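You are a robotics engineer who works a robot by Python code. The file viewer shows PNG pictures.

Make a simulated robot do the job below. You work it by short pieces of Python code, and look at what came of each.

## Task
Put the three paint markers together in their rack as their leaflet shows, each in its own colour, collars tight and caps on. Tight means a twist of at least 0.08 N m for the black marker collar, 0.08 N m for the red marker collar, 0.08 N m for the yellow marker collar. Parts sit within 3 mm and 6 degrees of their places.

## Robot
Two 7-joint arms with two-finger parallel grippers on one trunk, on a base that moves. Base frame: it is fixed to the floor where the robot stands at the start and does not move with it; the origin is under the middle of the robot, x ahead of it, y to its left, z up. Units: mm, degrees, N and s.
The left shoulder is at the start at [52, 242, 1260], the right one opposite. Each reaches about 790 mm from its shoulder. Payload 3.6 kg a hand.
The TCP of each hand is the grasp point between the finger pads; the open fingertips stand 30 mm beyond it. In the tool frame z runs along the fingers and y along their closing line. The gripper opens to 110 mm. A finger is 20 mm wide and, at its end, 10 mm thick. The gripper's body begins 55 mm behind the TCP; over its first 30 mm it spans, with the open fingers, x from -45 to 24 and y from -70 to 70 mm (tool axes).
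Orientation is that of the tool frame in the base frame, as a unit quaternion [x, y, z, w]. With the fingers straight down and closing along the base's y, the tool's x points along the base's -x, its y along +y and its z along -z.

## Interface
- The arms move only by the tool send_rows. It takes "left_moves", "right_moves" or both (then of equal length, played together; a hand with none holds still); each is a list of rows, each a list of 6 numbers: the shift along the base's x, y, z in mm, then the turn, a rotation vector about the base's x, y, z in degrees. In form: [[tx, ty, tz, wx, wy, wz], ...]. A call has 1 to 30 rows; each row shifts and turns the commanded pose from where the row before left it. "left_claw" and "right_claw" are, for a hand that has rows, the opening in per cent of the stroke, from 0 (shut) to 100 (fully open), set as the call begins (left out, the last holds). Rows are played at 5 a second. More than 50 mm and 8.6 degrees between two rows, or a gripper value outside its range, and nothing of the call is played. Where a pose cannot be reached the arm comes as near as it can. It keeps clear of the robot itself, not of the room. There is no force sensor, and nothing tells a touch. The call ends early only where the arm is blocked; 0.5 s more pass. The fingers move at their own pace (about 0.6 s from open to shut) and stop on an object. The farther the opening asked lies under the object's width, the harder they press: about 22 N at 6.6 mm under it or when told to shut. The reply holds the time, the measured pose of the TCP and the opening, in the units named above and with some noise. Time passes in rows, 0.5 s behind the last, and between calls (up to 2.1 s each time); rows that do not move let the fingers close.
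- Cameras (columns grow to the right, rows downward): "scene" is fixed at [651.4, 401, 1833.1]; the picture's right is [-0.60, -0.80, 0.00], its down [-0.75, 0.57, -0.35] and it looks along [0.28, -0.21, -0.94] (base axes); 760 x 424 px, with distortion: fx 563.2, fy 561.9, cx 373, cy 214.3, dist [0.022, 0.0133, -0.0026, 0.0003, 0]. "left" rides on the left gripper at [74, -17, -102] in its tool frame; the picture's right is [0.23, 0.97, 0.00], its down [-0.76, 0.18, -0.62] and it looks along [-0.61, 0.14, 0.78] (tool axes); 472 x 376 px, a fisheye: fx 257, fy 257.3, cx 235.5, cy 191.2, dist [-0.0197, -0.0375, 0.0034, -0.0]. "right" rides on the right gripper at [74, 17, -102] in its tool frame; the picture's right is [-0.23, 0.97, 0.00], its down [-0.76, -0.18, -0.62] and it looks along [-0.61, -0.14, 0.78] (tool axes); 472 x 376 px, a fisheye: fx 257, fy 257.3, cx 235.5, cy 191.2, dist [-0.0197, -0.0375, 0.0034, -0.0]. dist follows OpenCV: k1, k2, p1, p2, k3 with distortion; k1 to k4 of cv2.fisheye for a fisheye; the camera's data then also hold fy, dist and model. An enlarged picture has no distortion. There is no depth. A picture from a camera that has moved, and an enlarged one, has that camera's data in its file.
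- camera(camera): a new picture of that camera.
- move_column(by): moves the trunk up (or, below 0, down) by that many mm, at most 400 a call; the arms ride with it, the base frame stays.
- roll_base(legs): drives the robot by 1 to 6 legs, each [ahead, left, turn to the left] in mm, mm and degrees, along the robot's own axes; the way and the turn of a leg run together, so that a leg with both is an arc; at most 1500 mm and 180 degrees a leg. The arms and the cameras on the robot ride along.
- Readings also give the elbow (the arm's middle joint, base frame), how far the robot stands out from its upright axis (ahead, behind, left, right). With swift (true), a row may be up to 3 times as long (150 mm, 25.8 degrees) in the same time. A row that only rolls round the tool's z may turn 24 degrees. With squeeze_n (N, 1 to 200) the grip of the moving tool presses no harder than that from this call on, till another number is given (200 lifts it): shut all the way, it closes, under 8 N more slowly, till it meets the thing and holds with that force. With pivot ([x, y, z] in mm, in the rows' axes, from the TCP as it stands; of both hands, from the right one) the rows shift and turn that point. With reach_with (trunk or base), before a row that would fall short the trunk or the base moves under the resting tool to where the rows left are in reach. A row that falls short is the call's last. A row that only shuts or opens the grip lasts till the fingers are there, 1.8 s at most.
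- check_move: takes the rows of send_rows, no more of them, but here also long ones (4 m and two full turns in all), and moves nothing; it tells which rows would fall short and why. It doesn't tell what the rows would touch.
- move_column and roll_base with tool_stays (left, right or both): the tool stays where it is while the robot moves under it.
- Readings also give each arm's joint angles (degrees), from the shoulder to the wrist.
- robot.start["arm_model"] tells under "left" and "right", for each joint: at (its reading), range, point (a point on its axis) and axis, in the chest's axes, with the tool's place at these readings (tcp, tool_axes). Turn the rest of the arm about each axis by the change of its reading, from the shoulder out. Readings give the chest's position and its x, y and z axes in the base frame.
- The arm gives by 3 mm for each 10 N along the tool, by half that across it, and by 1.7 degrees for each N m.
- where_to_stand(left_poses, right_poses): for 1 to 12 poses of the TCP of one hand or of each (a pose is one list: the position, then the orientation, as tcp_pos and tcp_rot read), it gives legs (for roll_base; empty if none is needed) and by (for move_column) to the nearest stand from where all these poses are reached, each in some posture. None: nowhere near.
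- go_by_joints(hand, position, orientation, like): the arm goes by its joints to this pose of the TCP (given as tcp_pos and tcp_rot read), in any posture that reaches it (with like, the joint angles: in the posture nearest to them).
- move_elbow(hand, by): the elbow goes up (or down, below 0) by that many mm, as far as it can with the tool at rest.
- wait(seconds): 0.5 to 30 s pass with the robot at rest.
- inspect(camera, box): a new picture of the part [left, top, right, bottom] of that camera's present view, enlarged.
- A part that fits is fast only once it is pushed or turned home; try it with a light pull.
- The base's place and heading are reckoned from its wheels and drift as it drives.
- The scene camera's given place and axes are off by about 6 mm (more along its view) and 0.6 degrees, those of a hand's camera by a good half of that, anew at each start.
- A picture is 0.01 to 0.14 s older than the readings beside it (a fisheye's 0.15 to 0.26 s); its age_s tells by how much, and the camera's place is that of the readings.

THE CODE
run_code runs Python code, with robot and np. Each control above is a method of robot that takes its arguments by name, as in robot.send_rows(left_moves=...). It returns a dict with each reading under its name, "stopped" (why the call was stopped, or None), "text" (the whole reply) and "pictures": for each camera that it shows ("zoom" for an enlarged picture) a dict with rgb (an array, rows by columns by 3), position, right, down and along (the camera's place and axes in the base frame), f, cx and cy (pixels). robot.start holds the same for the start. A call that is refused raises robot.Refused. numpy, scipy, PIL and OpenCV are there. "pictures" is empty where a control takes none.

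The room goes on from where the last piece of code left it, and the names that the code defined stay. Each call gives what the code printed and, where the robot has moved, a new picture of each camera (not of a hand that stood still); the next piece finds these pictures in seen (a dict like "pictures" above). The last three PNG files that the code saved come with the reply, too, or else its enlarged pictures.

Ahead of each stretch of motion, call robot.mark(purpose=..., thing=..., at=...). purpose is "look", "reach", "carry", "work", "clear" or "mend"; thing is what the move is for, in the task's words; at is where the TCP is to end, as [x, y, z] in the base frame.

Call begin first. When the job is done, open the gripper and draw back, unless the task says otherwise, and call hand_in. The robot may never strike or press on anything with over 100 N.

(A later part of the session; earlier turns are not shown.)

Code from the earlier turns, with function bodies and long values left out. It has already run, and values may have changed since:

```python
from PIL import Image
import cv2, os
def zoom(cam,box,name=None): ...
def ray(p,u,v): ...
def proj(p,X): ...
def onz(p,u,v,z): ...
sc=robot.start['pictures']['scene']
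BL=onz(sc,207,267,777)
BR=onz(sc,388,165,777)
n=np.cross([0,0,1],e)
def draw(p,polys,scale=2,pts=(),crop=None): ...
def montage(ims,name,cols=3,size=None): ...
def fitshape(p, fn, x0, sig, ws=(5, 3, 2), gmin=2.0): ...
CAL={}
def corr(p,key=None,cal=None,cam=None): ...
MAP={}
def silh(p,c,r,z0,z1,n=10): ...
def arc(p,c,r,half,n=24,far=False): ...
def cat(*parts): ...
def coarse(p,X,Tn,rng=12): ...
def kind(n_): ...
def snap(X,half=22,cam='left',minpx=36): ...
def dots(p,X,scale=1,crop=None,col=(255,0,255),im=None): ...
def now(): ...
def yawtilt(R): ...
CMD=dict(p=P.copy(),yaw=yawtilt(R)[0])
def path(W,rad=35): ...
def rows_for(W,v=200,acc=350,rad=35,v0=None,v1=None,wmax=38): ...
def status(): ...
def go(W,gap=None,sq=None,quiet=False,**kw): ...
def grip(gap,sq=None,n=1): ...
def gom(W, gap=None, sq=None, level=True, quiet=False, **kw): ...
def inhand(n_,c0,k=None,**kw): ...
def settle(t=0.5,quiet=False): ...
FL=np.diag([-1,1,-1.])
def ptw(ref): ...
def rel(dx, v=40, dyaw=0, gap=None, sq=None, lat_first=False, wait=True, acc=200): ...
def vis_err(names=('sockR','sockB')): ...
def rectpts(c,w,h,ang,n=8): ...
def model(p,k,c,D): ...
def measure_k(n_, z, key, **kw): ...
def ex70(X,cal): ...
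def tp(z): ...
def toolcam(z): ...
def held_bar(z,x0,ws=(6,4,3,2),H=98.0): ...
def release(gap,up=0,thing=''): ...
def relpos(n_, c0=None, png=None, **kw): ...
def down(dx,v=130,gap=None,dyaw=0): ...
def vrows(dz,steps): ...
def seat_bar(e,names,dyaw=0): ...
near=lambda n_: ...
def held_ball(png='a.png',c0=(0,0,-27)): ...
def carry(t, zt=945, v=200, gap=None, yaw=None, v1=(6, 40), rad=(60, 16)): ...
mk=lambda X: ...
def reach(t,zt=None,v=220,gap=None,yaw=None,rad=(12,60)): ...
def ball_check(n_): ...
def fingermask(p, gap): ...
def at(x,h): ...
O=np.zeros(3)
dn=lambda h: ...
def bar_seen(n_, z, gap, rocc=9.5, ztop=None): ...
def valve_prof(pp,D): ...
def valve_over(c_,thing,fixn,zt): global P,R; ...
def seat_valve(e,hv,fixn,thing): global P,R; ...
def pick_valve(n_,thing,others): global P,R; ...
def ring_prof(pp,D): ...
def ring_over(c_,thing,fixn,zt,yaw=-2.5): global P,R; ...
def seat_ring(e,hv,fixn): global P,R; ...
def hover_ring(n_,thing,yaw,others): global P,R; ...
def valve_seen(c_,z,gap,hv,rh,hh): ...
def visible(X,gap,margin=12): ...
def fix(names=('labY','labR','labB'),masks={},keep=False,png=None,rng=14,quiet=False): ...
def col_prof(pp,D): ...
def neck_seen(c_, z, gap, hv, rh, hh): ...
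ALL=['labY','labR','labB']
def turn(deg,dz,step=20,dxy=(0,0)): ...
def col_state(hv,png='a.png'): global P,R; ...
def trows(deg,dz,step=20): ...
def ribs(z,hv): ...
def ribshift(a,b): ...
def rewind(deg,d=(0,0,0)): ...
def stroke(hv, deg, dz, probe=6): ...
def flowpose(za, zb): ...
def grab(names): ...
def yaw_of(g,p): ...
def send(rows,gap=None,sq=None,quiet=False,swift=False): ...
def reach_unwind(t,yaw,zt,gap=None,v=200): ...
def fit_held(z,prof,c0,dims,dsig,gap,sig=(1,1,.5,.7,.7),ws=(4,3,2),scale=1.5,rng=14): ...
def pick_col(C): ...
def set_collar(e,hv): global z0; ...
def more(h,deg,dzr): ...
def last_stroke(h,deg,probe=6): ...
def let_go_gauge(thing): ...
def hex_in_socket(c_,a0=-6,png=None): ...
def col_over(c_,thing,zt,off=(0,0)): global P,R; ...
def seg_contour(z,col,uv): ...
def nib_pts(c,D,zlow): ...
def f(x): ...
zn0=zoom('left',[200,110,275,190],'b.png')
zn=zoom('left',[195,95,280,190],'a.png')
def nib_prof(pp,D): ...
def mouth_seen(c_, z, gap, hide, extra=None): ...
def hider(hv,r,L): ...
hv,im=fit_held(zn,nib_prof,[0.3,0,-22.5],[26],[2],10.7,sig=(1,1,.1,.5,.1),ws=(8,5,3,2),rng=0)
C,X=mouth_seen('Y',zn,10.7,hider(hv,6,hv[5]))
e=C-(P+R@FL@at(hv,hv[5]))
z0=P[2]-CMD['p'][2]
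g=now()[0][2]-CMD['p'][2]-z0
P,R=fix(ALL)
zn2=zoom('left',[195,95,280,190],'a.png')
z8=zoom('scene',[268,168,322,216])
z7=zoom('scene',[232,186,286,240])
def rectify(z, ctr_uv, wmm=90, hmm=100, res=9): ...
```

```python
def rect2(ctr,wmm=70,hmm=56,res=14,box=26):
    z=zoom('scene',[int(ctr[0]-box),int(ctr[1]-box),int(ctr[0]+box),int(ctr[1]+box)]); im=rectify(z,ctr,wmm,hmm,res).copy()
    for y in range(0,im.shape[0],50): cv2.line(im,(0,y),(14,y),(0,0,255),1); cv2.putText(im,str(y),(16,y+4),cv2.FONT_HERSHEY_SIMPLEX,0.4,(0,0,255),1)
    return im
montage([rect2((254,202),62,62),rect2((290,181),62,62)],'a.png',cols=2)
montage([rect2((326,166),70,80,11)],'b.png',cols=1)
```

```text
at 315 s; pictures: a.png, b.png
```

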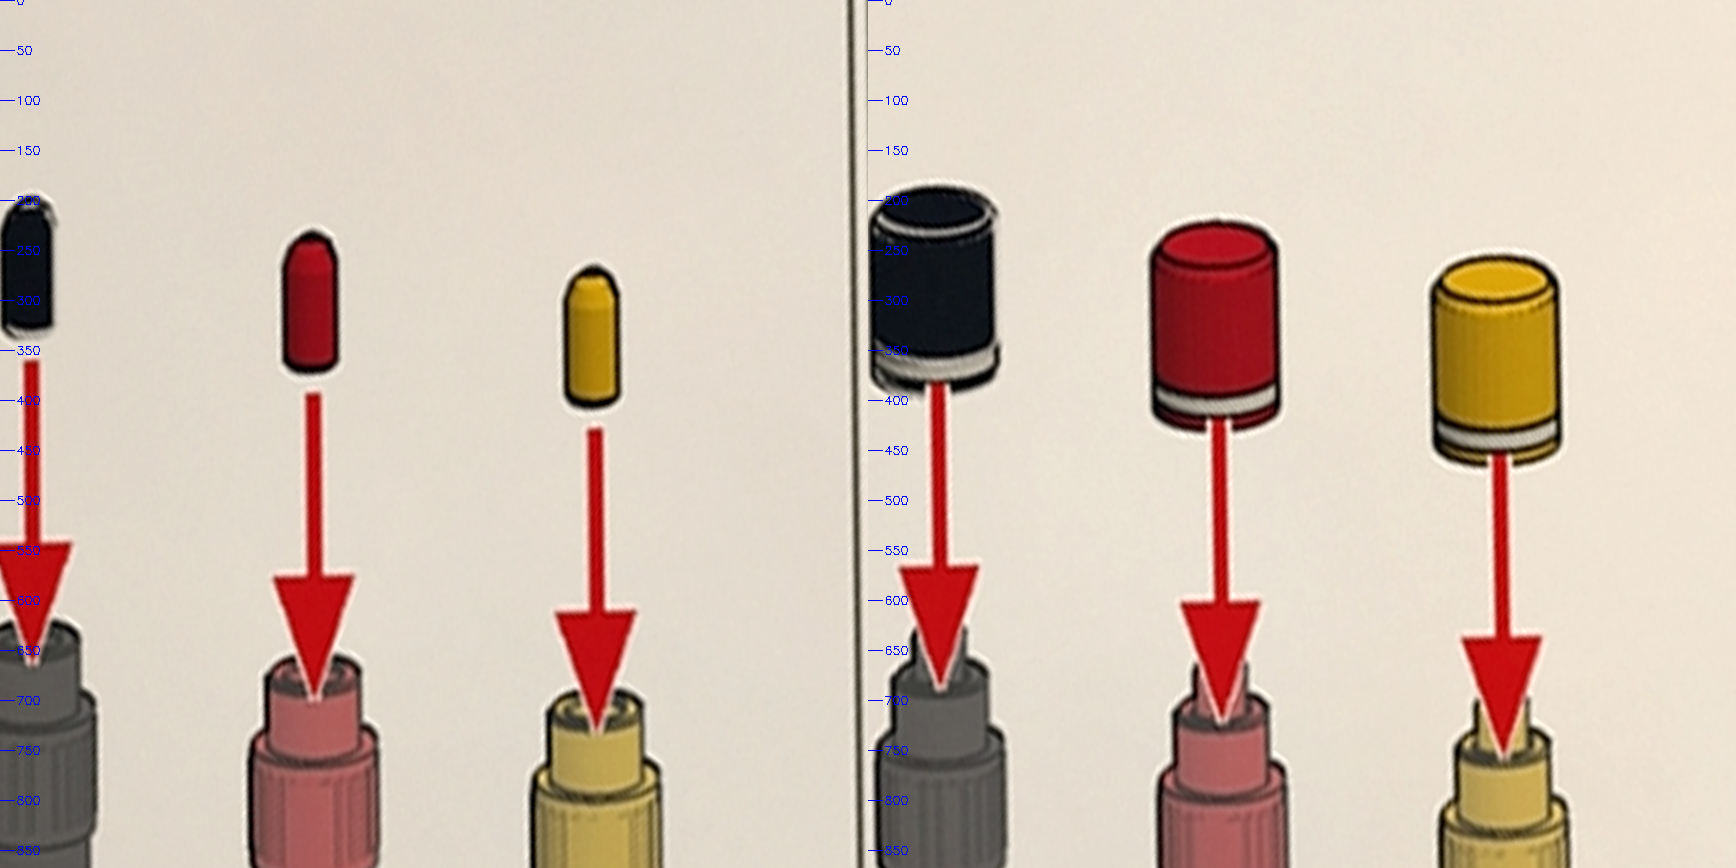

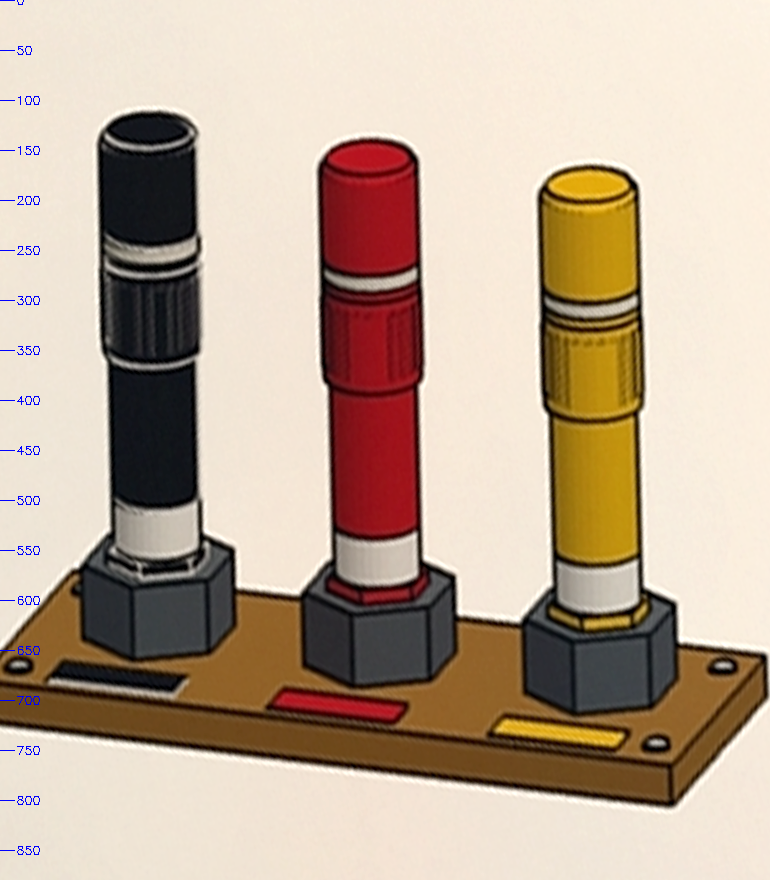

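```python
robot.mark(purpose='work',thing='yellow marker nib',at=[787,167,959])
send(vrows(7.3+3,[3.5,3.5,2.2,1.1]),quiet=True); settle(quiet=True)
P,R=fix(ALL); zn3=zoom('left',[195,95,280,190]); print('give',P[2]-CMD['p'][2]-z0,'nib foot z',P[2]+hv[2]-27.2)
montage([cv2.resize(z['rgb'][0:400,90:370],None,fx=1.8,fy=1.8,interpolation=cv2.INTER_CUBIC) for z in (zn2,zn3)],'a.png',cols=2)
```

```text
fix ['labY', 'labR', 'labB'] [ 0.67 -0.29 -0.24 -0.06 -0.08 -0.04] maxres 0.3 P [786.82 167.58 960.13] P-cmd [-0.57  0.01  3.97] yaw/tilt -2.88 [ 0.17 -0.1 ]
give 0.9359252761379366 nib foot z 910.4236164825684
at 316 s; pictures: scene, left, a.png
```

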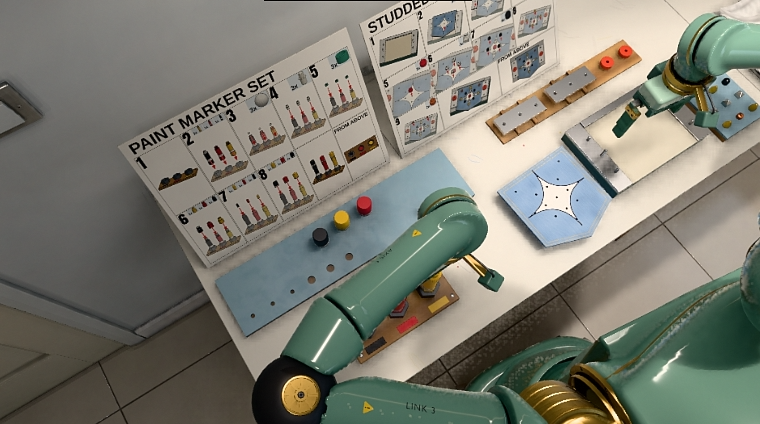

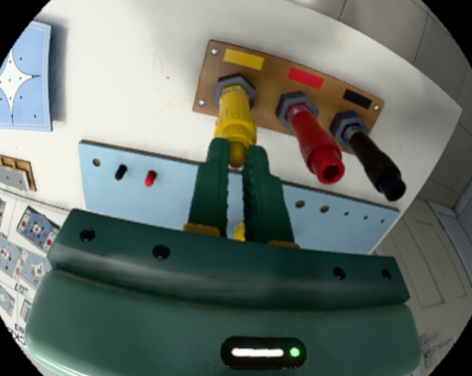

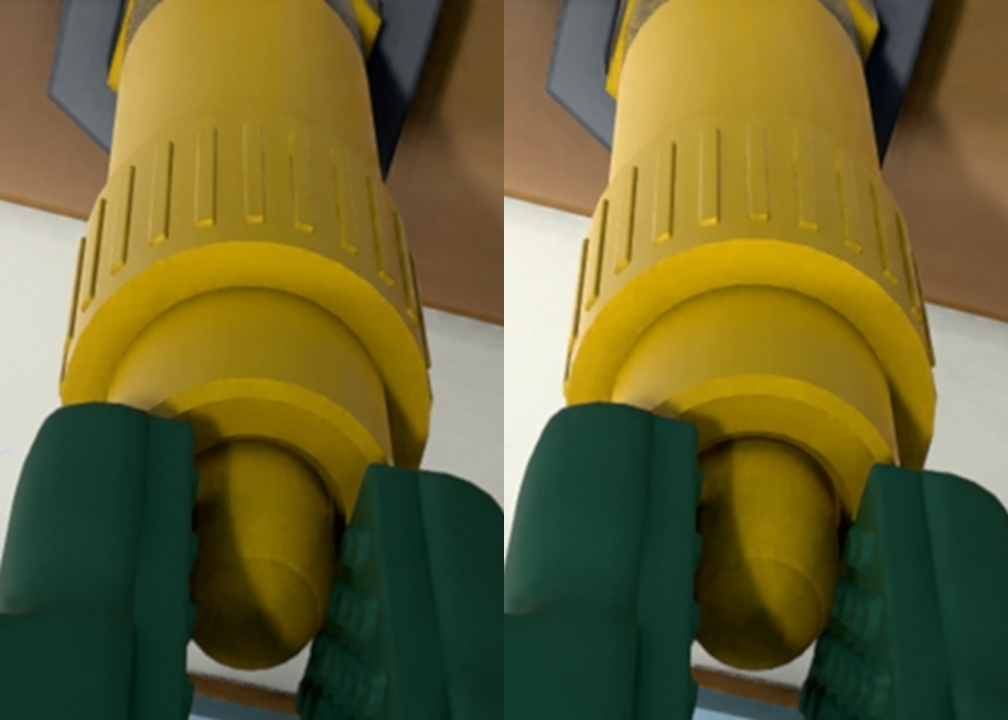

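```python
send(vrows(-4.8,[2,2,0.8]),quiet=True)
release(22,0.3,'yellow marker nib')
def nib_top(p,c,D): return cat(arc(p,c-[0,0,1.18],4.49,62,24,far=True),silh(p,c,5.97,c[2]-6,c[2]-18,12))
def pick_nib(c_,thing):
    global P,R
    b=MAP['nib'+c_]; robot.mark(purpose='reach',thing=thing,at=[b[0],b[1],835.5])
    reach([b[0]+0.3,b[1]+0.3,853],zt=982,rad=(12,60))
    P,R,_=now(); z=snap(b-[0,0,8],minpx=28); p=corr(z,None); c0=np.r_[b[:2],812.9]
    fn=lambda x:nib_top(p,np.r_[x,812.9],None)
    sh=coarse(p,*fn(c0[:2]),22); c1=onz(p,*(proj(p,c0)[0]+sh),812.9)
    x,res,nn=fitshape(p,fn,c1[:2],[2,2],ws=(3,2)); print('nib',x,x-b[:2],res,nn,'P-cmd',P-CMD['p']); Image.fromarray(dots(p,fn(x)[0])[60:400,80:400]).save('b.png')
    assert np.linalg.norm(x-b[:2])<3 and res<0.6 and nn>38
    zz=0.5*P[2]+0.5*(CMD['p'][2]+2.3)
    down(np.array([x[0]-P[0],x[1]-P[1],812.9+23.5-zz]),v=80)
    r=grip(0); assert 9<r['left_finger_gap']<12.5
    return 812.9-(0.4*now()[0][2]+0.6*(CMD['p'][2]+2.3))
def nib_over(c_,thing,zt):
    global P,R
    b=MAP['cols'+c_]; robot.mark(purpose='carry',thing=thing,at=[b[0],b[1],957])
    carry([b[0],b[1]+0.2,973],zt=1002,rad=(70,20))
    P,R=fix(ALL); zn=zoom('left',[195,95,280,190])
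    hv,im=fit_held(zn,nib_prof,[0,0.1,zt],[27.2],[.15],10.7,sig=(1,1,.2,1,1),ws=(5,3,2),rng=14)
    C,X=mouth_seen(c_,zn,10.7,hider(hv,6,27.2)); Image.fromarray(dots(corr(zn,'now'),X,1.5,col=(0,255,255),im=im)).save('a.png')
    e=C-(P+R@FL@at(hv,27.2)); print('e',e); return e,hv
zt=pick_nib('R','red marker nib'); print(zt)
e,hv=nib_over('R','red marker nib',zt)
```

```text
nib [912.05  78.64] [ 0.69 -2.29] 0.16911379118169137 47 P-cmd [-0.31 -1.73  2.59]
t 321.9 P [912.39  80.76 837.49] P-cmd [0.04 0.39 3.54] yaw -2.84 (-0.34) tilt [0.18 0.04] gap 10.5 j7 94.0 read-P [0.81 1.04 0.41]
-23.850112940403164
fix ['labY', 'labR', 'labB'] [ 0.75  0.09 -0.02  0.   -0.1   0.05] maxres 0.4 P [793.52 237.98 976.09] P-cmd [0.49 0.36 3.09] yaw/tilt -2.91 [ 0.3  -0.11]
held [  0.31   0.23 -23.85  -2.19   0.58  27.21] res 0.16 n 68/70
collar [792.66 237.04 918.9 ] d [-0.37 -0.38] res 0.33 n 152/156
e [-0.95 -0.4  -6.16]
at 325 s; pictures: scene, left, b.png, a.png
```

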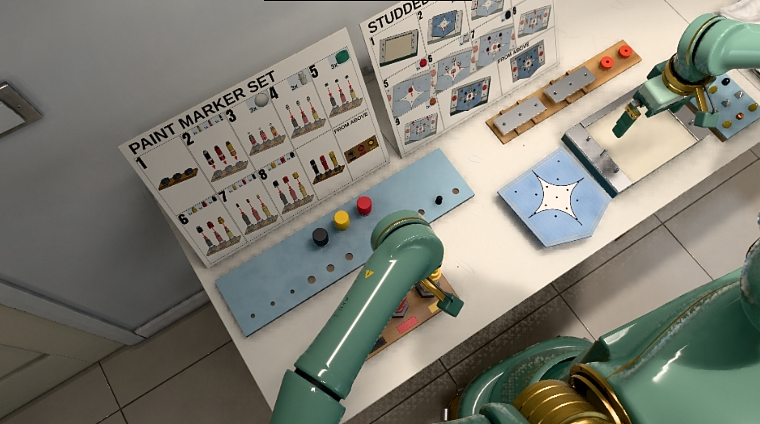

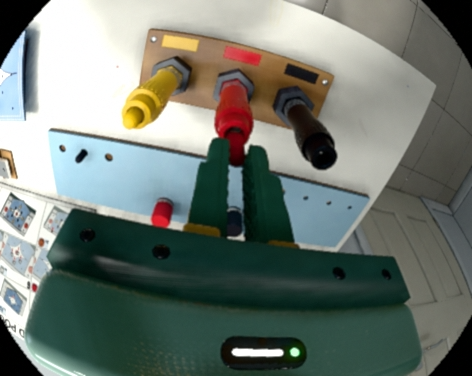

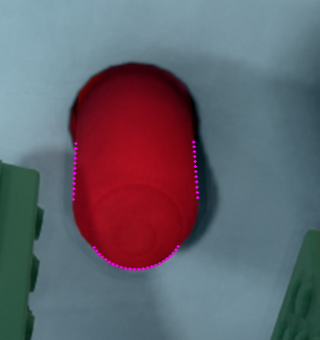

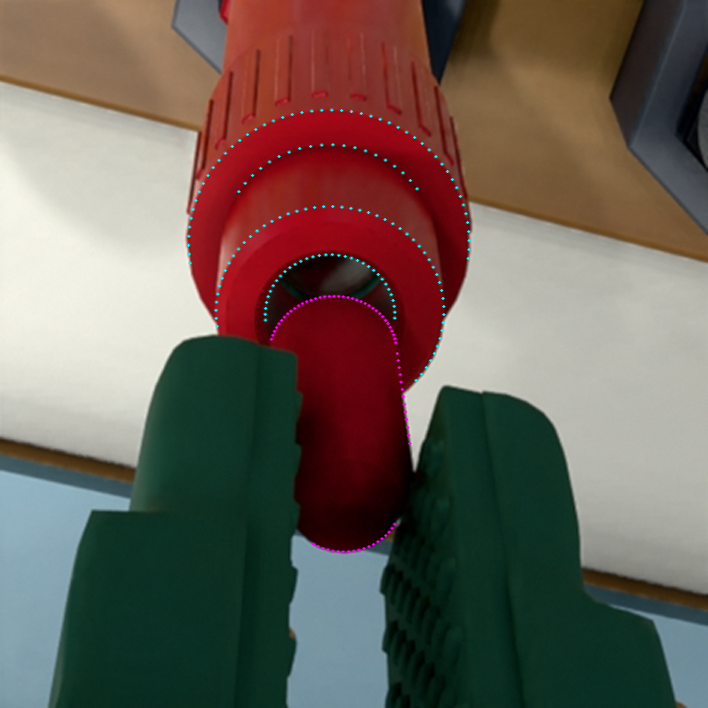

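```python
def press_nib(e,hv,c_,thing):
    global P,R,z0
    z0=P[2]-CMD['p'][2]; lean=(R@FL@(at(hv,27.2)-at(hv,12)))[:2]
    send([[float(e[0]),float(e[1]),-1.5,0,0,0]]+vrows(e[2]+1.5-6,[2.5,2,2,2,2]),quiet=True)
    g=now()[0][2]-CMD['p'][2]-z0; print('give',g); assert g<3
    rows=vrows(-6.4-7.3,[3,4,3,2,1])
    for a in rows[:2]: a[0]=float(lean[0]/2); a[1]=float(lean[1]/2)
    send(rows,quiet=True); settle(quiet=True)
    P,R=fix(ALL); za=zoom('left',[195,95,280,190]); h2,_=fit_held(za,lambda pp,D:cat(arc(pp,dn(1.18),4.49,65,24,far=True)),hv[:5],[0],[1],10.7,sig=(.05,.3,2,.01,.01),ws=(5,3,2),rng=0)
    g=P[2]-CMD['p'][2]-z0; print('give',g,'nib top z',P[2]+h2[2]); Pa=P.copy()
    assert abs(P[2]+h2[2]-933.7)<1.2
    robot.mark(purpose='work',thing=thing,at=[float(v) for v in P+[0,0,3]])
    send(vrows(g+2.2,[3.5,3.5,2.2,1.1]),quiet=True); settle(quiet=True)
    P,R=fix(ALL); zb=zoom('left',[195,95,280,190]); print('hand rose',P[2]-Pa[2])
    montage([cv2.resize(z['rgb'][0:400,90:370],None,fx=1.5,fy=1.5,interpolation=cv2.INTER_CUBIC) for z in (za,zb)],'a.png',cols=2)
    return P[2]-Pa[2]
up=press_nib(e,hv,'R','red marker nib')
```

```text
give -0.2802656474482319
fix ['labY', 'labR', 'labB'] [ 0.15  0.24  0.62  0.05 -0.03 -0.  ] maxres 0.5 P [791.75 236.44 956.78] P-cmd [-0.18 -0.29  9.64] yaw/tilt -2.90 [ 0.14 -0.41]
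held [  0.31   0.25 -23.62  -2.19   0.58   0.  ] res 0.17 n 19/19
give 6.551337014823389 nib top z 933.1602359199285
fix ['labY', 'labR', 'labB'] [ 0.24  0.36  0.34  0.05 -0.04 -0.03] maxres 0.3 P [791.85 237.37 958.75] P-cmd [-0.08  0.63  2.86] yaw/tilt -2.86 [ 0.06 -0.08]
hand rose 1.973063785465456
at 330 s; pictures: scene, left, a.png
```

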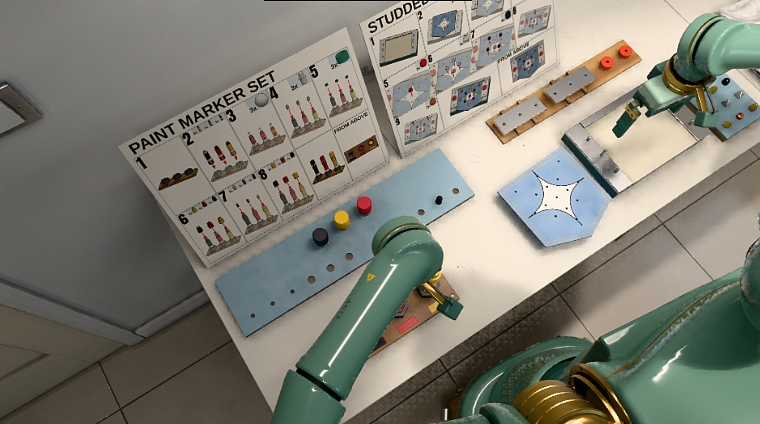

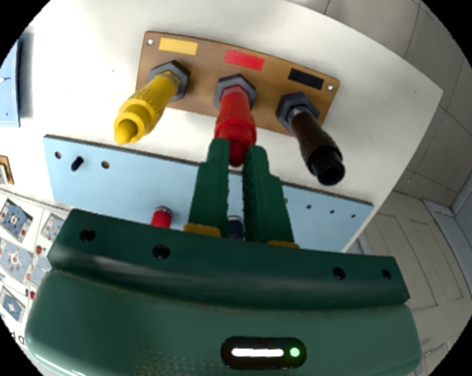

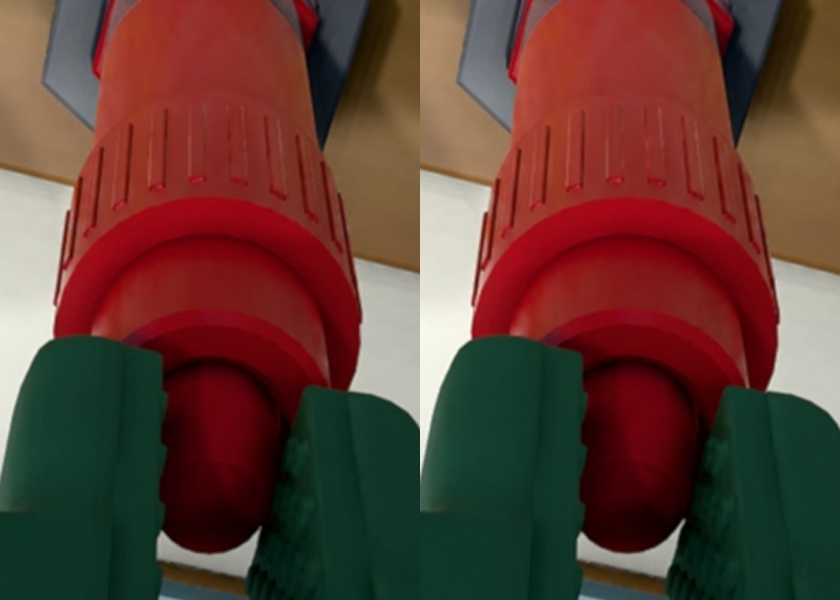

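```python
send(vrows(-up-0.8,[2,1]),quiet=True)
release(22,0.3,'red marker nib')
def pick_nib(c_,thing,hz=20.0):
    global P,R
    b=MAP['nib'+c_]+[0.6,-1.0,0]; robot.mark(purpose='reach',thing=thing,at=[b[0],b[1],833])
    reach([b[0],b[1]+0.3,853],zt=984,rad=(12,60))
    P,R,_=now(); z=snap(b-[0,0,8],minpx=28); p=corr(z,None); c0=np.r_[b[:2],812.9]
    fn=lambda x:nib_top(p,np.r_[x,812.9],None)
    sh=coarse(p,*fn(c0[:2]),22); c1=onz(p,*(proj(p,c0)[0]+sh),812.9)
    x,res,nn=fitshape(p,fn,c1[:2],[2,2],ws=(3,2)); print('nib',x,x-b[:2],res,nn,'P-cmd',P-CMD['p']); Image.fromarray(dots(p,fn(x)[0])[60:400,80:400]).save('b.png')
    assert np.linalg.norm(x-b[:2])<3 and res<0.6 and nn>38
    zz=0.5*P[2]+0.5*(CMD['p'][2]+2.5)
    down(np.array([x[0]-P[0],x[1]-P[1],812.9+hz-zz]),v=80)
    r=grip(0); assert 9<r['left_finger_gap']<12.5
    return 812.9-(0.4*now()[0][2]+0.6*(CMD['p'][2]+2.5))
zt=pick_nib('B','black marker nib'); print(zt)
e,hv=nib_over('B','black marker nib',zt)
```

```text
nib [908.69  37.73] [-0.19 -0.25] 0.3708131407160973 47 P-cmd [-0.38  0.26  3.45]
t 336.3 P [909.39  37.06 831.73] P-cmd [ 0.31 -0.41  1.81] yaw -2.82 (-0.32) tilt [0.12 0.15] gap 10.8 j7 96.4 read-P [-0.59  0.64  1.97]
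-19.246036778679695
fix ['labY', 'labR', 'labB'] [ 0.01  0.5   0.04  0.05 -0.    0.05] maxres 1.2 P [798.31 307.62 976.1 ] P-cmd [-0.18  0.26  3.1 ] yaw/tilt -2.84 [ 0.16 -0.02]
held [ -0.32  -0.13 -19.24   1.7    0.72  27.21] res 0.10 n 57/61
collar [798.46 306.93 918.9 ] d [-0.03 -0.24] res 0.28 n 141/154
e [  0.77  -1.53 -10.78]
at 340 s; pictures: scene, left, b.png, a.png
```

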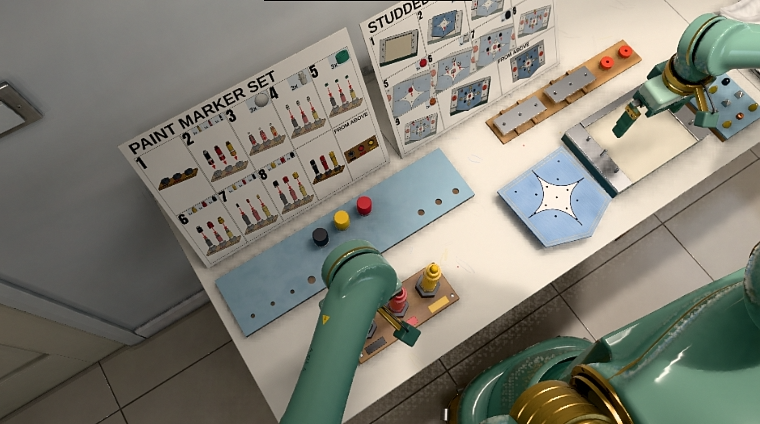

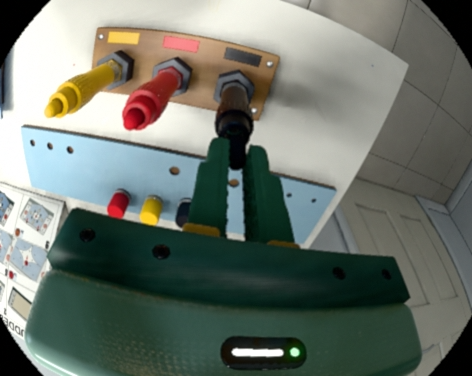

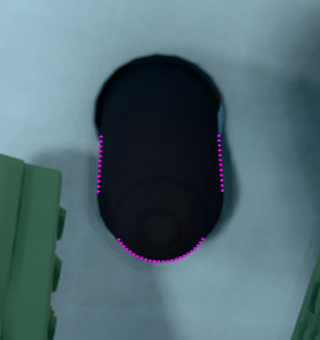

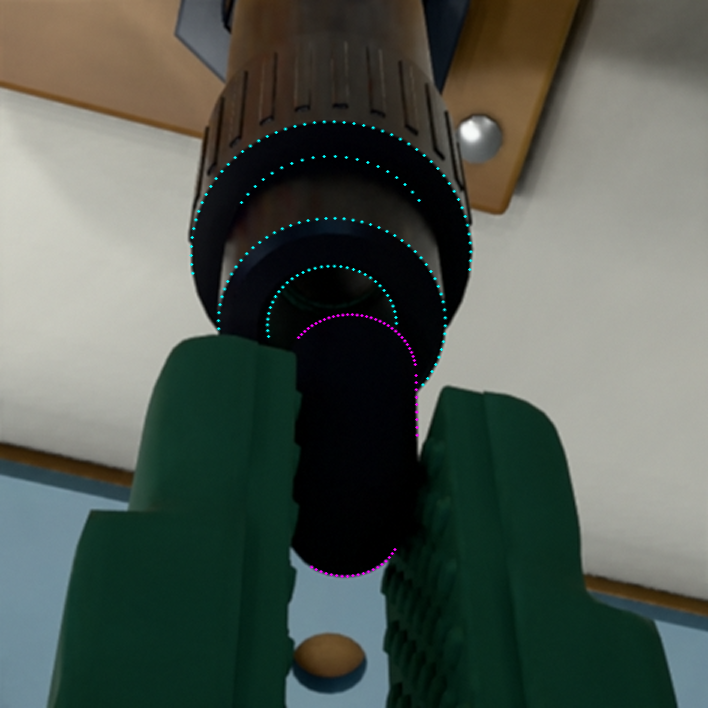

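```python
zs_=[zoom('left',[205,115,267,177]) for i in range(4)]
avg=np.mean([z['rgb'].astype(np.float32) for z in zs_],0); zb=dict(zs_[0],rgb=np.clip(255*(avg/70.)**0.8,0,255).astype(np.uint8))
hv,im=fit_held(zb,nib_prof,hv[:5]*[1,1,1,0.5,0.5],[27.2],[.15],10.7,sig=(1,1,.2,1.5,1),ws=(6,4,3),rng=0)
montage([im,draw(zb,[],1.5)],'a.png',cols=2)
C,X=mouth_seen('B',zoom('left',[195,95,280,190]),10.7,hider(hv,6,27.2)); e=C-(P+R@FL@at(hv,27.2)); print(e)
```

```text
held [ -0.36  -0.16 -19.25   1.76   0.64  27.2 ] res 0.24 n 62/62
collar [798.47 306.93 918.9 ] d [-0.03 -0.24] res 0.30 n 143/154
[  0.76  -1.53 -10.76]
at 340 s; pictures: a.png
```

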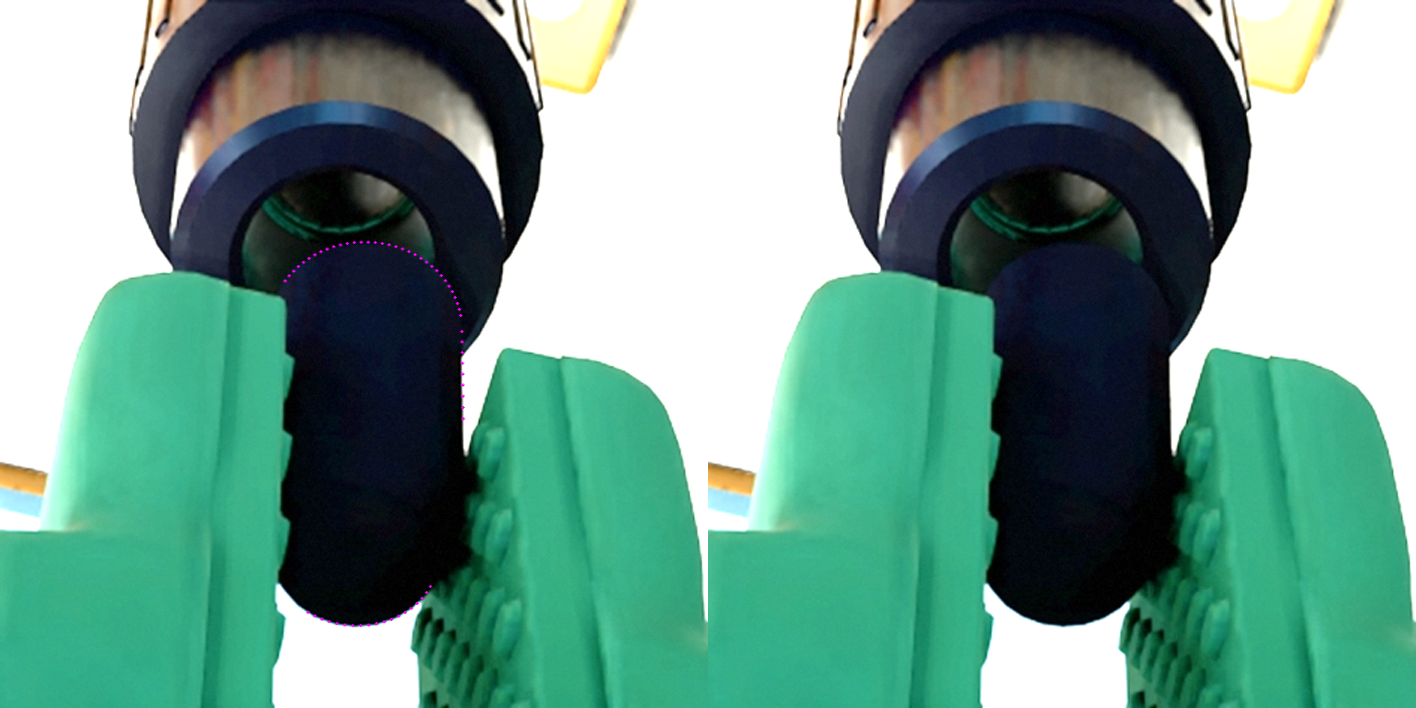

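```python
robot.mark(purpose='carry',thing='black marker nib',at=[799,306.5,952.7])
up=press_nib(e,hv,'B','black marker nib')
im=np.array(Image.open('a.png')).astype(np.float32); Image.fromarray(np.clip(255*(im/110.)**0.7,0,255).astype(np.uint8)).save('a.png')
```

```text
give -0.17875642768694888
fix ['labY', 'labR', 'labB'] [ 0.01  0.35 -0.02  0.04 -0.    0.04] maxres 1.1 P [799.02 305.76 951.78] P-cmd [-0.1  -0.6   9.25] yaw/tilt -2.82 [ 0.03 -0.31]
held [ -0.36  -0.09 -18.95   1.76   0.64   0.  ] res 0.33 n 19/19
give 6.147134157112191 nib top z 932.8326310184879
fix ['labY', 'labR', 'labB'] [-0.61  0.45  0.1   0.04  0.07  0.04] maxres 1.1 P [799.4  306.94 953.61] P-cmd [0.28 0.59 2.73] yaw/tilt -2.80 [-0.17 -0.03]
hand rose 1.824151496846639
at 345 s; pictures: scene, left, a.png
```

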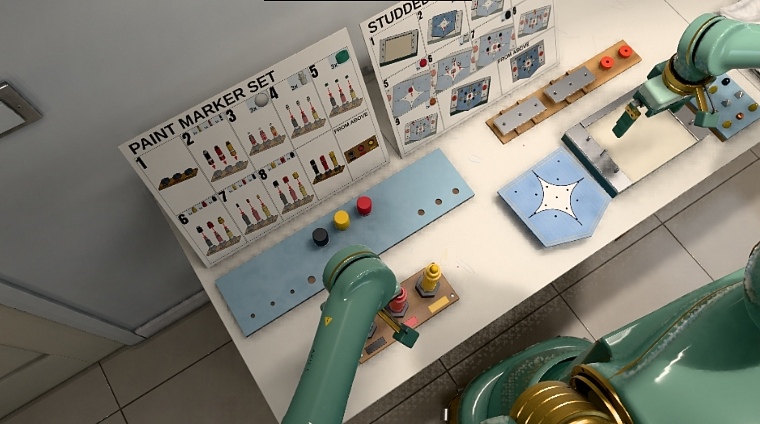

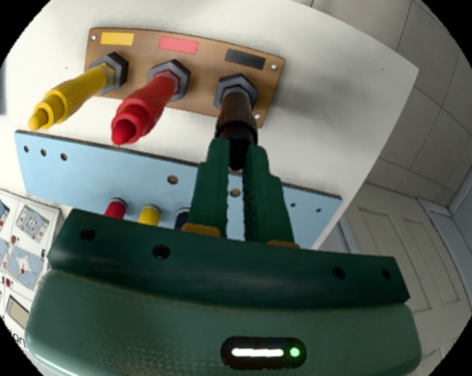

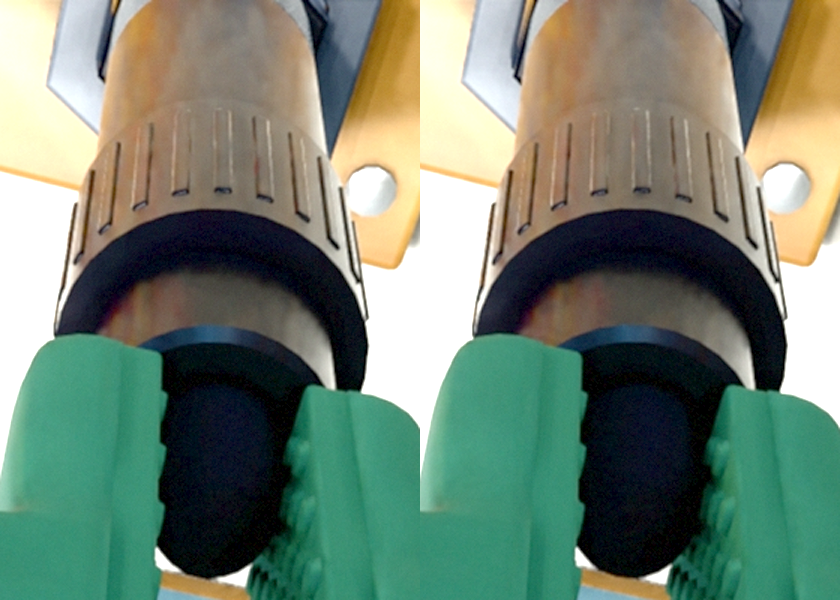

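```python
send(vrows(-up-0.8,[2,1]),quiet=True)
release(22,0.3,'black marker nib')
def cap_prof(pp,D):
    return cat(arc(pp,dn(0.5),14.2,75,40,far=True),silh(pp,O,14.4,-3,-34,14),arc(pp,dn(D[0]),14.4,75,40),arc(pp,dn(D[1]),14.4,60,30),arc(pp,dn(D[2]),14.4,60,30))
def hover_cap(c_,thing,zt=984):
    global P,R
    b=MAP['cap'+c_]; robot.mark(purpose='reach',thing=thing,at=[b[0],b[1],834])
    reach([b[0],b[1]+0.3,868],zt=zt,rad=(12,60),gap=39)
    P,R=fix([k for k in ['capB','capY','capR'] if k in LEFT])
    z=snap(b-[0,0,14],half=30); m=measure_k('cap'+c_,z,'now',free=0.2); print(m['C'],m['d'],m['D'],m['res'],m['n'])
    return m,z
LEFT=['capB','capY','capR']
m,z=hover_cap('B','black marker cap')
p=corr(z,'now'); c=m['C']
fn=lambda x:cat(*[arc(p,c-[0,0,h_],14.4,65,30) for h_ in x])
x,res,nn=fitshape(p,fn,[37.2,34.5,29.5],[2,2,2],ws=(5,3,2)); print(x,res,nn)
Image.fromarray(dots(p,np.vstack([fn(x)[0],model(p,'cap',c,m['D'])[0]]),1.5)).save('a.png')
zs=zoom('scene',[345,255,450,345],'c.png')
```

```text
skip capY 0.67 61
fix ['capB', 'capR'] [ 0.27  0.    0.25  0.02 -0.03 -0.06] maxres 0.4 P [983.65 271.56 871.89] P-cmd [0.17 0.58 3.89] yaw/tilt -2.88 [ 0.05 -0.17]
[983.48 270.7  827.89] [-0.01  0.02  0.  ] [14.06] 0.3210224879181163 53
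[36.23 34.21 28.34] 0.2805788515506633 86
at 349 s; pictures: scene, left, a.png, c.png
```

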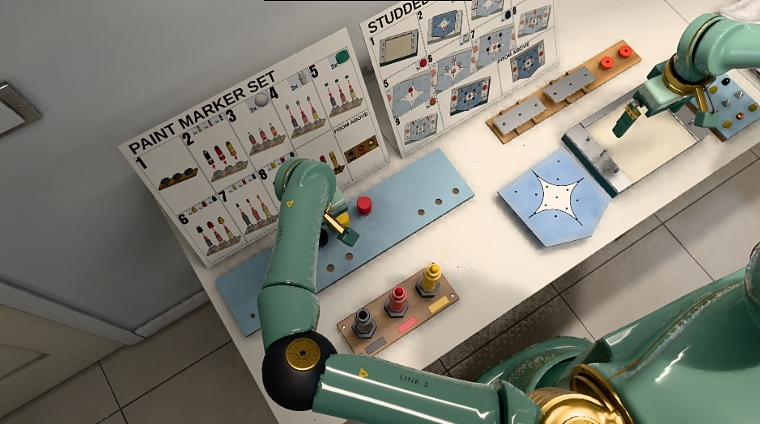

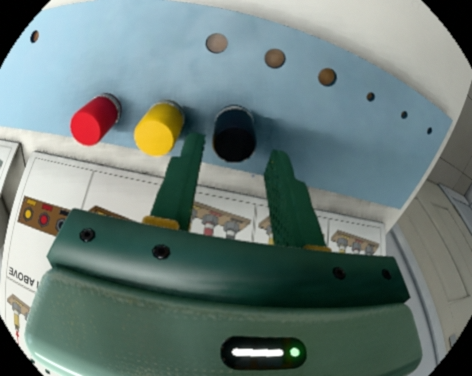

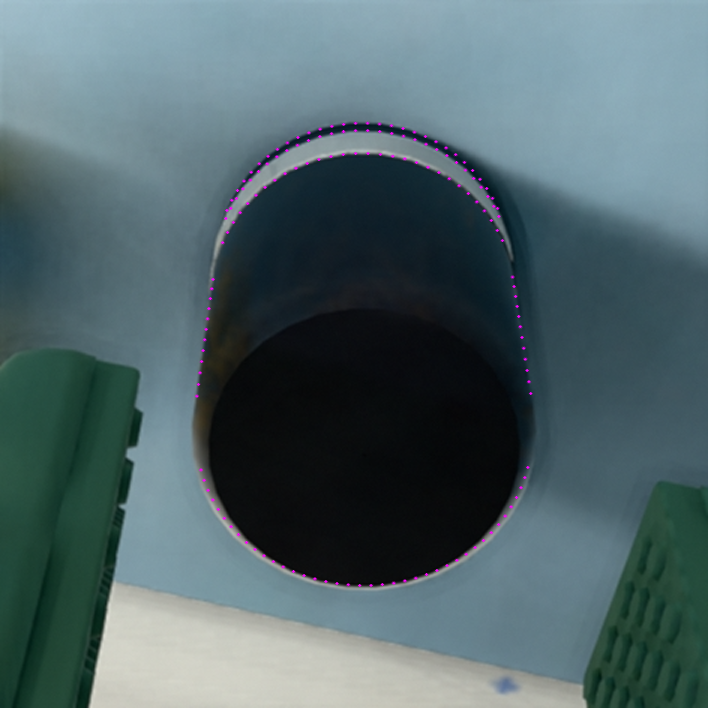

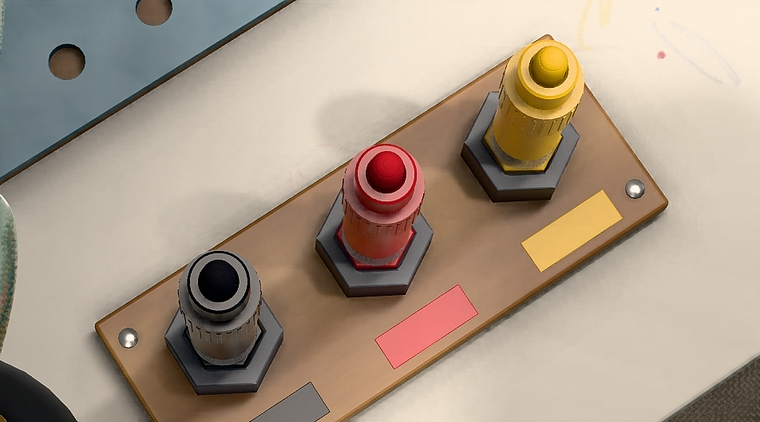

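```python
def cap_prof(pp,D):
    return cat(arc(pp,dn(0.3),14.3,70,40,far=True),silh(pp,O,14.4,-3,-33,14),arc(pp,dn(36.3+D[0]),14.4,70,40),arc(pp,dn(34.25+D[0]),14.4,65,36),arc(pp,dn(28.35+D[0]),14.4,65,36))
def pick_cap(m):
    off=P[2]-CMD['p'][2]
    down(np.array([m['C'][0],m['C'][1],834.0])-P,v=110)
    r=grip(0); assert 25.5<r['left_finger_gap']<30
    return 827.9-(0.4*now()[0][2]+0.6*(CMD['p'][2]+0.5*off+1.4))
def cap_over(c_,thing,zt):
    global P,R
    b=MAP['cols'+c_]; robot.mark(purpose='carry',thing=thing,at=[b[0],b[1],946.5])
    carry([b[0],b[1],978.5],zt=1006,rad=(70,20))
    P,R=fix(ALL); zn=zoom('left',[180,85,295,215])
    hv,im=fit_held(zn,cap_prof,[0,0,zt],[0],[.3],27,sig=(1,1,.3,.7,.7),ws=(3,2.5,2),rng=14)
    C,X=mouth_seen(c_,zn,27,hider(hv,14.4,36.6)); Image.fromarray(dots(corr(zn,'now'),X,1.5,col=(0,255,255),im=im)).save('a.png')
    e=C-(P+R@FL@at(hv,36.8)); print('e',e); return e,hv
zt=pick_cap(m); print(zt); LEFT.remove('capB')
e,hv=cap_over('B','black marker cap',zt)
```

```text
t 351.0 P [983.16 269.84 832.62] P-cmd [-0.14 -0.29  2.51] yaw -2.83 (-0.33) tilt [-0.01 -0.17] gap 28.3 j7 59.9 read-P [ 1.74 -0.04  1.18]
-5.221970531849138
fix ['labY', 'labR', 'labB'] [ 0.27  0.32 -0.12  0.03 -0.03  0.  ] maxres 1.6 P [798.51 307.51 981.49] P-cmd [0.01 0.34 2.99] yaw/tilt -2.78 [0.04 0.  ]
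held [ 0.11 -0.21 -5.3   0.09  0.   -0.15] res 0.41 n 142/147
collar [798.64 307.16 918.9 ] d [ 0.15 -0.01] res 0.29 n 96/115
e [  0.03  -0.23 -20.49]
at 354 s; pictures: scene, left, a.png
```

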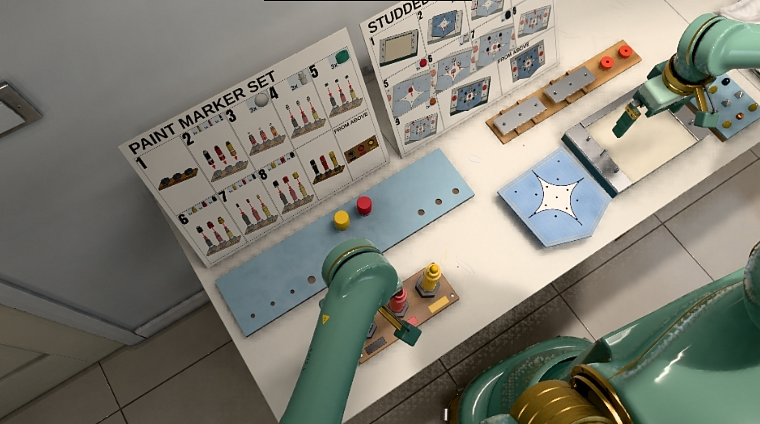

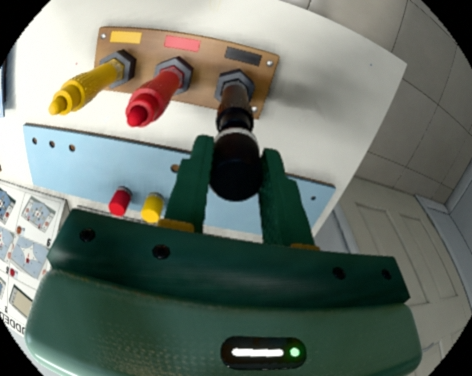

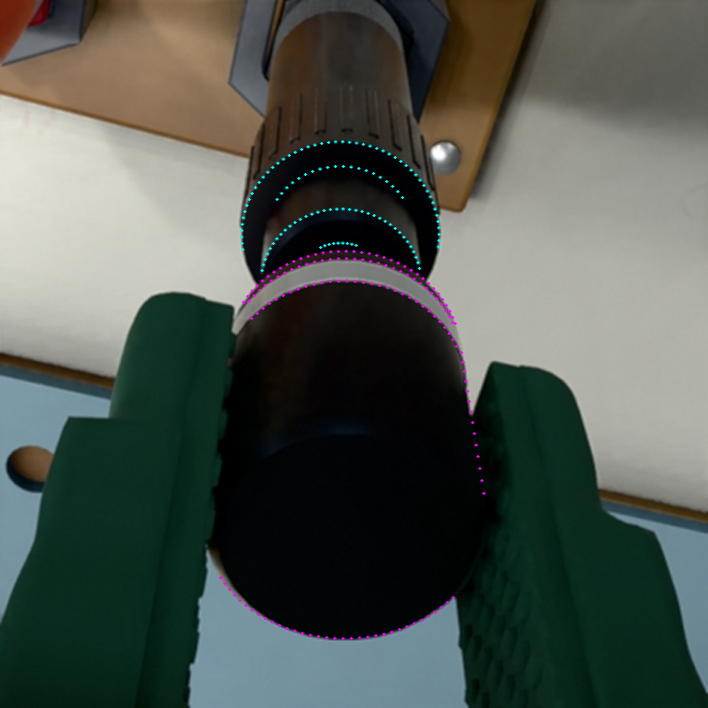

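```python
def press_cap(e,hv):
    global P,R,z0
    z0=P[2]-CMD['p'][2]
    send([[float(e[0]),float(e[1]),-2.5,0,0,0]]+vrows(e[2]+2.5-5,[4,5,4.5,3.5,2.5,2,1.5]),quiet=True)
    g=now()[0][2]-CMD['p'][2]-z0; print('give',g); assert g<3
    send(vrows(-10.25-7.3,[3,4,4,3,2,1]),quiet=True); settle(quiet=True)
    P,R=fix(ALL); za=zoom('left',[180,85,295,215])
    h2,im=fit_held(za,cap_prof,hv[:5],[hv[5]],[.05],27,sig=(.3,.5,2,.7,.7),ws=(3,2.5,2),rng=0)
    g=P[2]-CMD['p'][2]-z0; print('give',g,'cap foot z',P[2]+h2[2]-36.8); return g,za,h2
g,za,h2=press_cap(e,hv)
bright=lambda a:np.clip(255*(a/150.)**0.7,0,255).astype(np.uint8)
Image.fromarray(bright(draw(za,[],1.5))).save('a.png')
```

```text
give -1.4851588712849662
fix ['labY', 'labR', 'labB'] [-0.27  0.74  0.38  0.06  0.03  0.03] maxres 1.1 P [798.28 306.09 945.4 ] P-cmd [-0.24 -0.85  9.94] yaw/tilt -2.86 [ 0.25 -0.27]
held [ 0.05 -0.18 -5.26  0.07 -0.03 -0.15] res 0.56 n 140/146
give 6.949105118918055 cap foot z 903.3393594136548
at 358 s; pictures: scene, left, a.png
```

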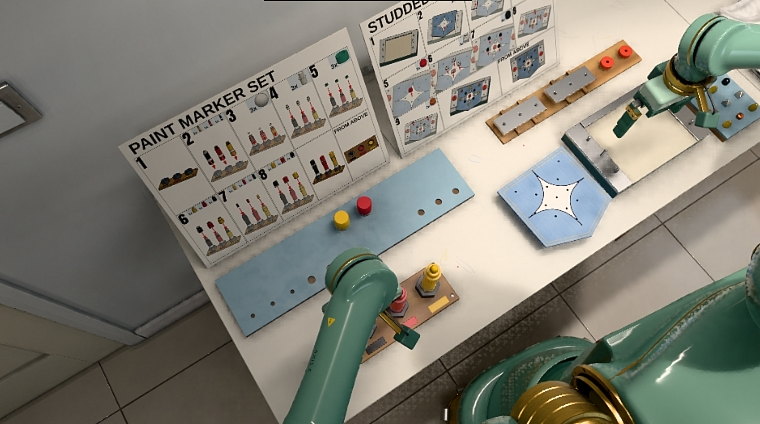

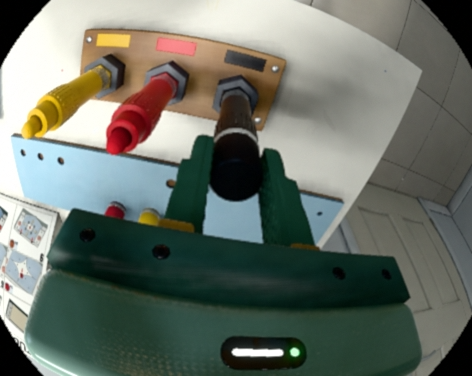

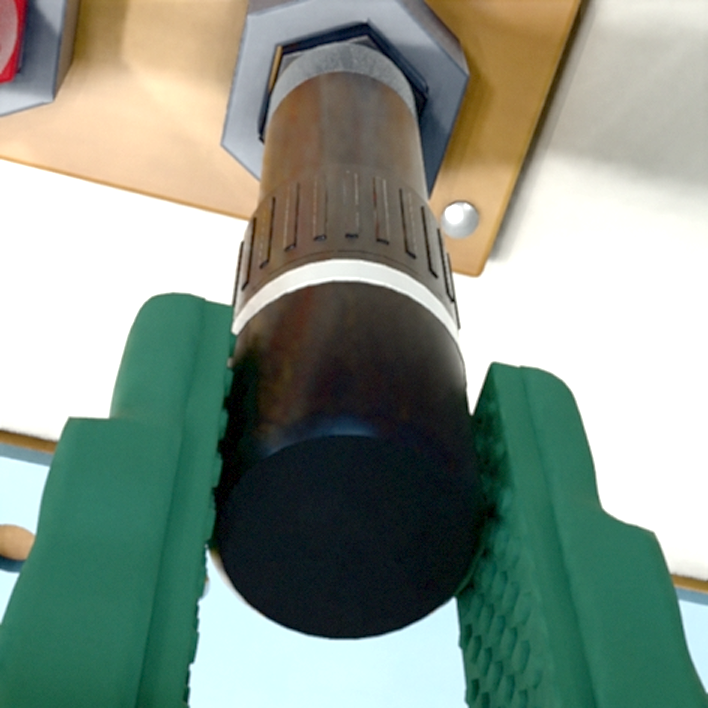

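```python
def pull_cap(g,za,thing):
    global P,R
    Pa=P.copy(); robot.mark(purpose='work',thing=thing,at=[float(v) for v in P+[0,0,2.5]])
    send(vrows(g+2.6,[3.5,3.5,2.2,1.1]),quiet=True); settle(quiet=True)
    P,R=fix(ALL); zb=zoom('left',[180,85,295,215]); print('hand rose',P[2]-Pa[2])
    montage([bright(cv2.resize(z['rgb'][0:260,120:350],None,fx=2.4,fy=2.4,interpolation=cv2.INTER_CUBIC)) for z in (za,zb)],'a.png',cols=2)
    return P[2]-Pa[2]
up=pull_cap(g,za,'black marker cap')
```

```text
fix ['labY', 'labR', 'labB'] [ 0.5  -0.47  0.6  -0.08 -0.07 -0.02] maxres 0.4 P [798.49 307.18 947.76] P-cmd [-0.04  0.24  2.76] yaw/tilt -2.79 [-0.02 -0.13]
hand rose 2.365103575190119
at 360 s; pictures: scene, a.png
```

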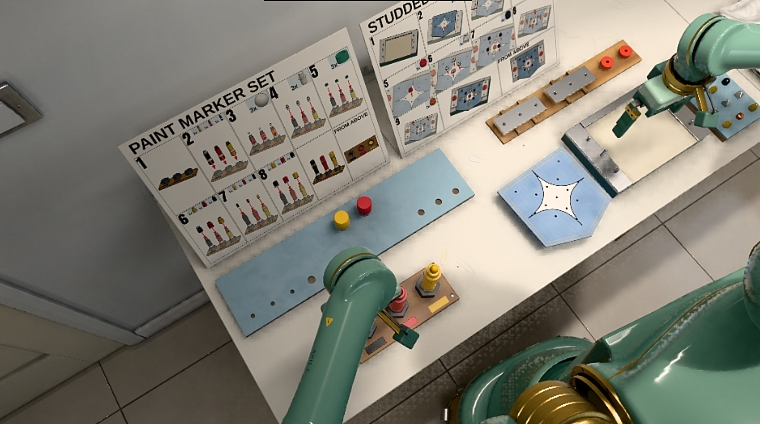

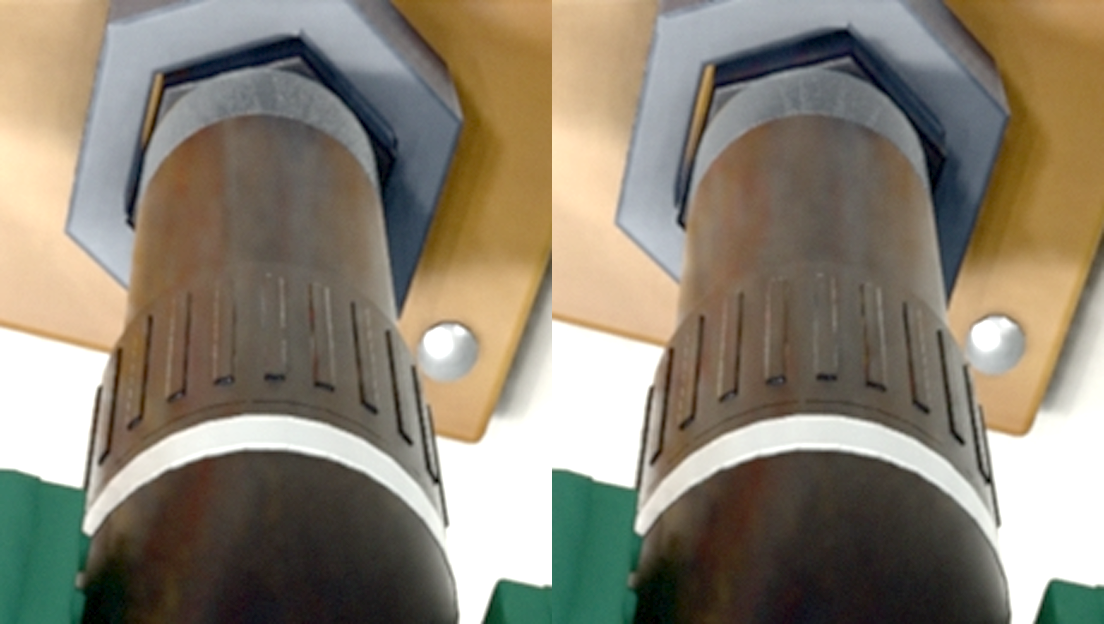

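```python
def set_back(up,thing):
    send(vrows(-up-1.2,[2,1.2,0.5]),quiet=True); release(39,0.6,thing)
set_back(up,'black marker cap')
m,z=hover_cap('Y','yellow marker cap',zt=995)
assert np.linalg.norm(m['d'])<1.5 and m['res']<0.7 and np.abs(CAL['now'][:3]).max()<2.5
Image.fromarray(m['im']).save('b.png')
zt=pick_cap(m); print(zt); LEFT.remove('capY')
e,hv=cap_over('Y','yellow marker cap',zt)
```

```text
fix ['capY', 'capR'] [-0.33  0.11  0.63  0.    0.    0.  ] maxres 0.4 P [985.93 218.85 870.51] P-cmd [-0.81  0.49  2.51] yaw/tilt -2.89 [-0.01  0.01]
[986.73 218.07 827.9 ] [-0.02  0.01  0.  ] [14.14] 0.28025842900419945 57
t 366.2 P [987.63 218.37 832.9 ] P-cmd [0.09 0.79 1.41] yaw -2.89 (-0.39) tilt [0.11 0.02] gap 27.8 j7 66.4 read-P [-0.43  1.03  2.3 ]
-5.74524068229573
fix ['labY', 'labR', 'labB'] [ 0.37  0.11  0.24  0.04 -0.06 -0.05] maxres 0.4 P [786.75 168.28 980.97] P-cmd [-0.72  0.69  2.47] yaw/tilt -2.83 [ 0.08 -0.01]
held [-1.4  -0.45 -5.94  0.27 -0.18 -0.63] res 0.30 n 139/147
collar [787.3 167.4 918.9] d [-0.16 -0.2 ] res 0.30 n 95/97
e [  1.84  -0.73 -19.33]
at 370 s; pictures: scene, left, b.png, a.png
```

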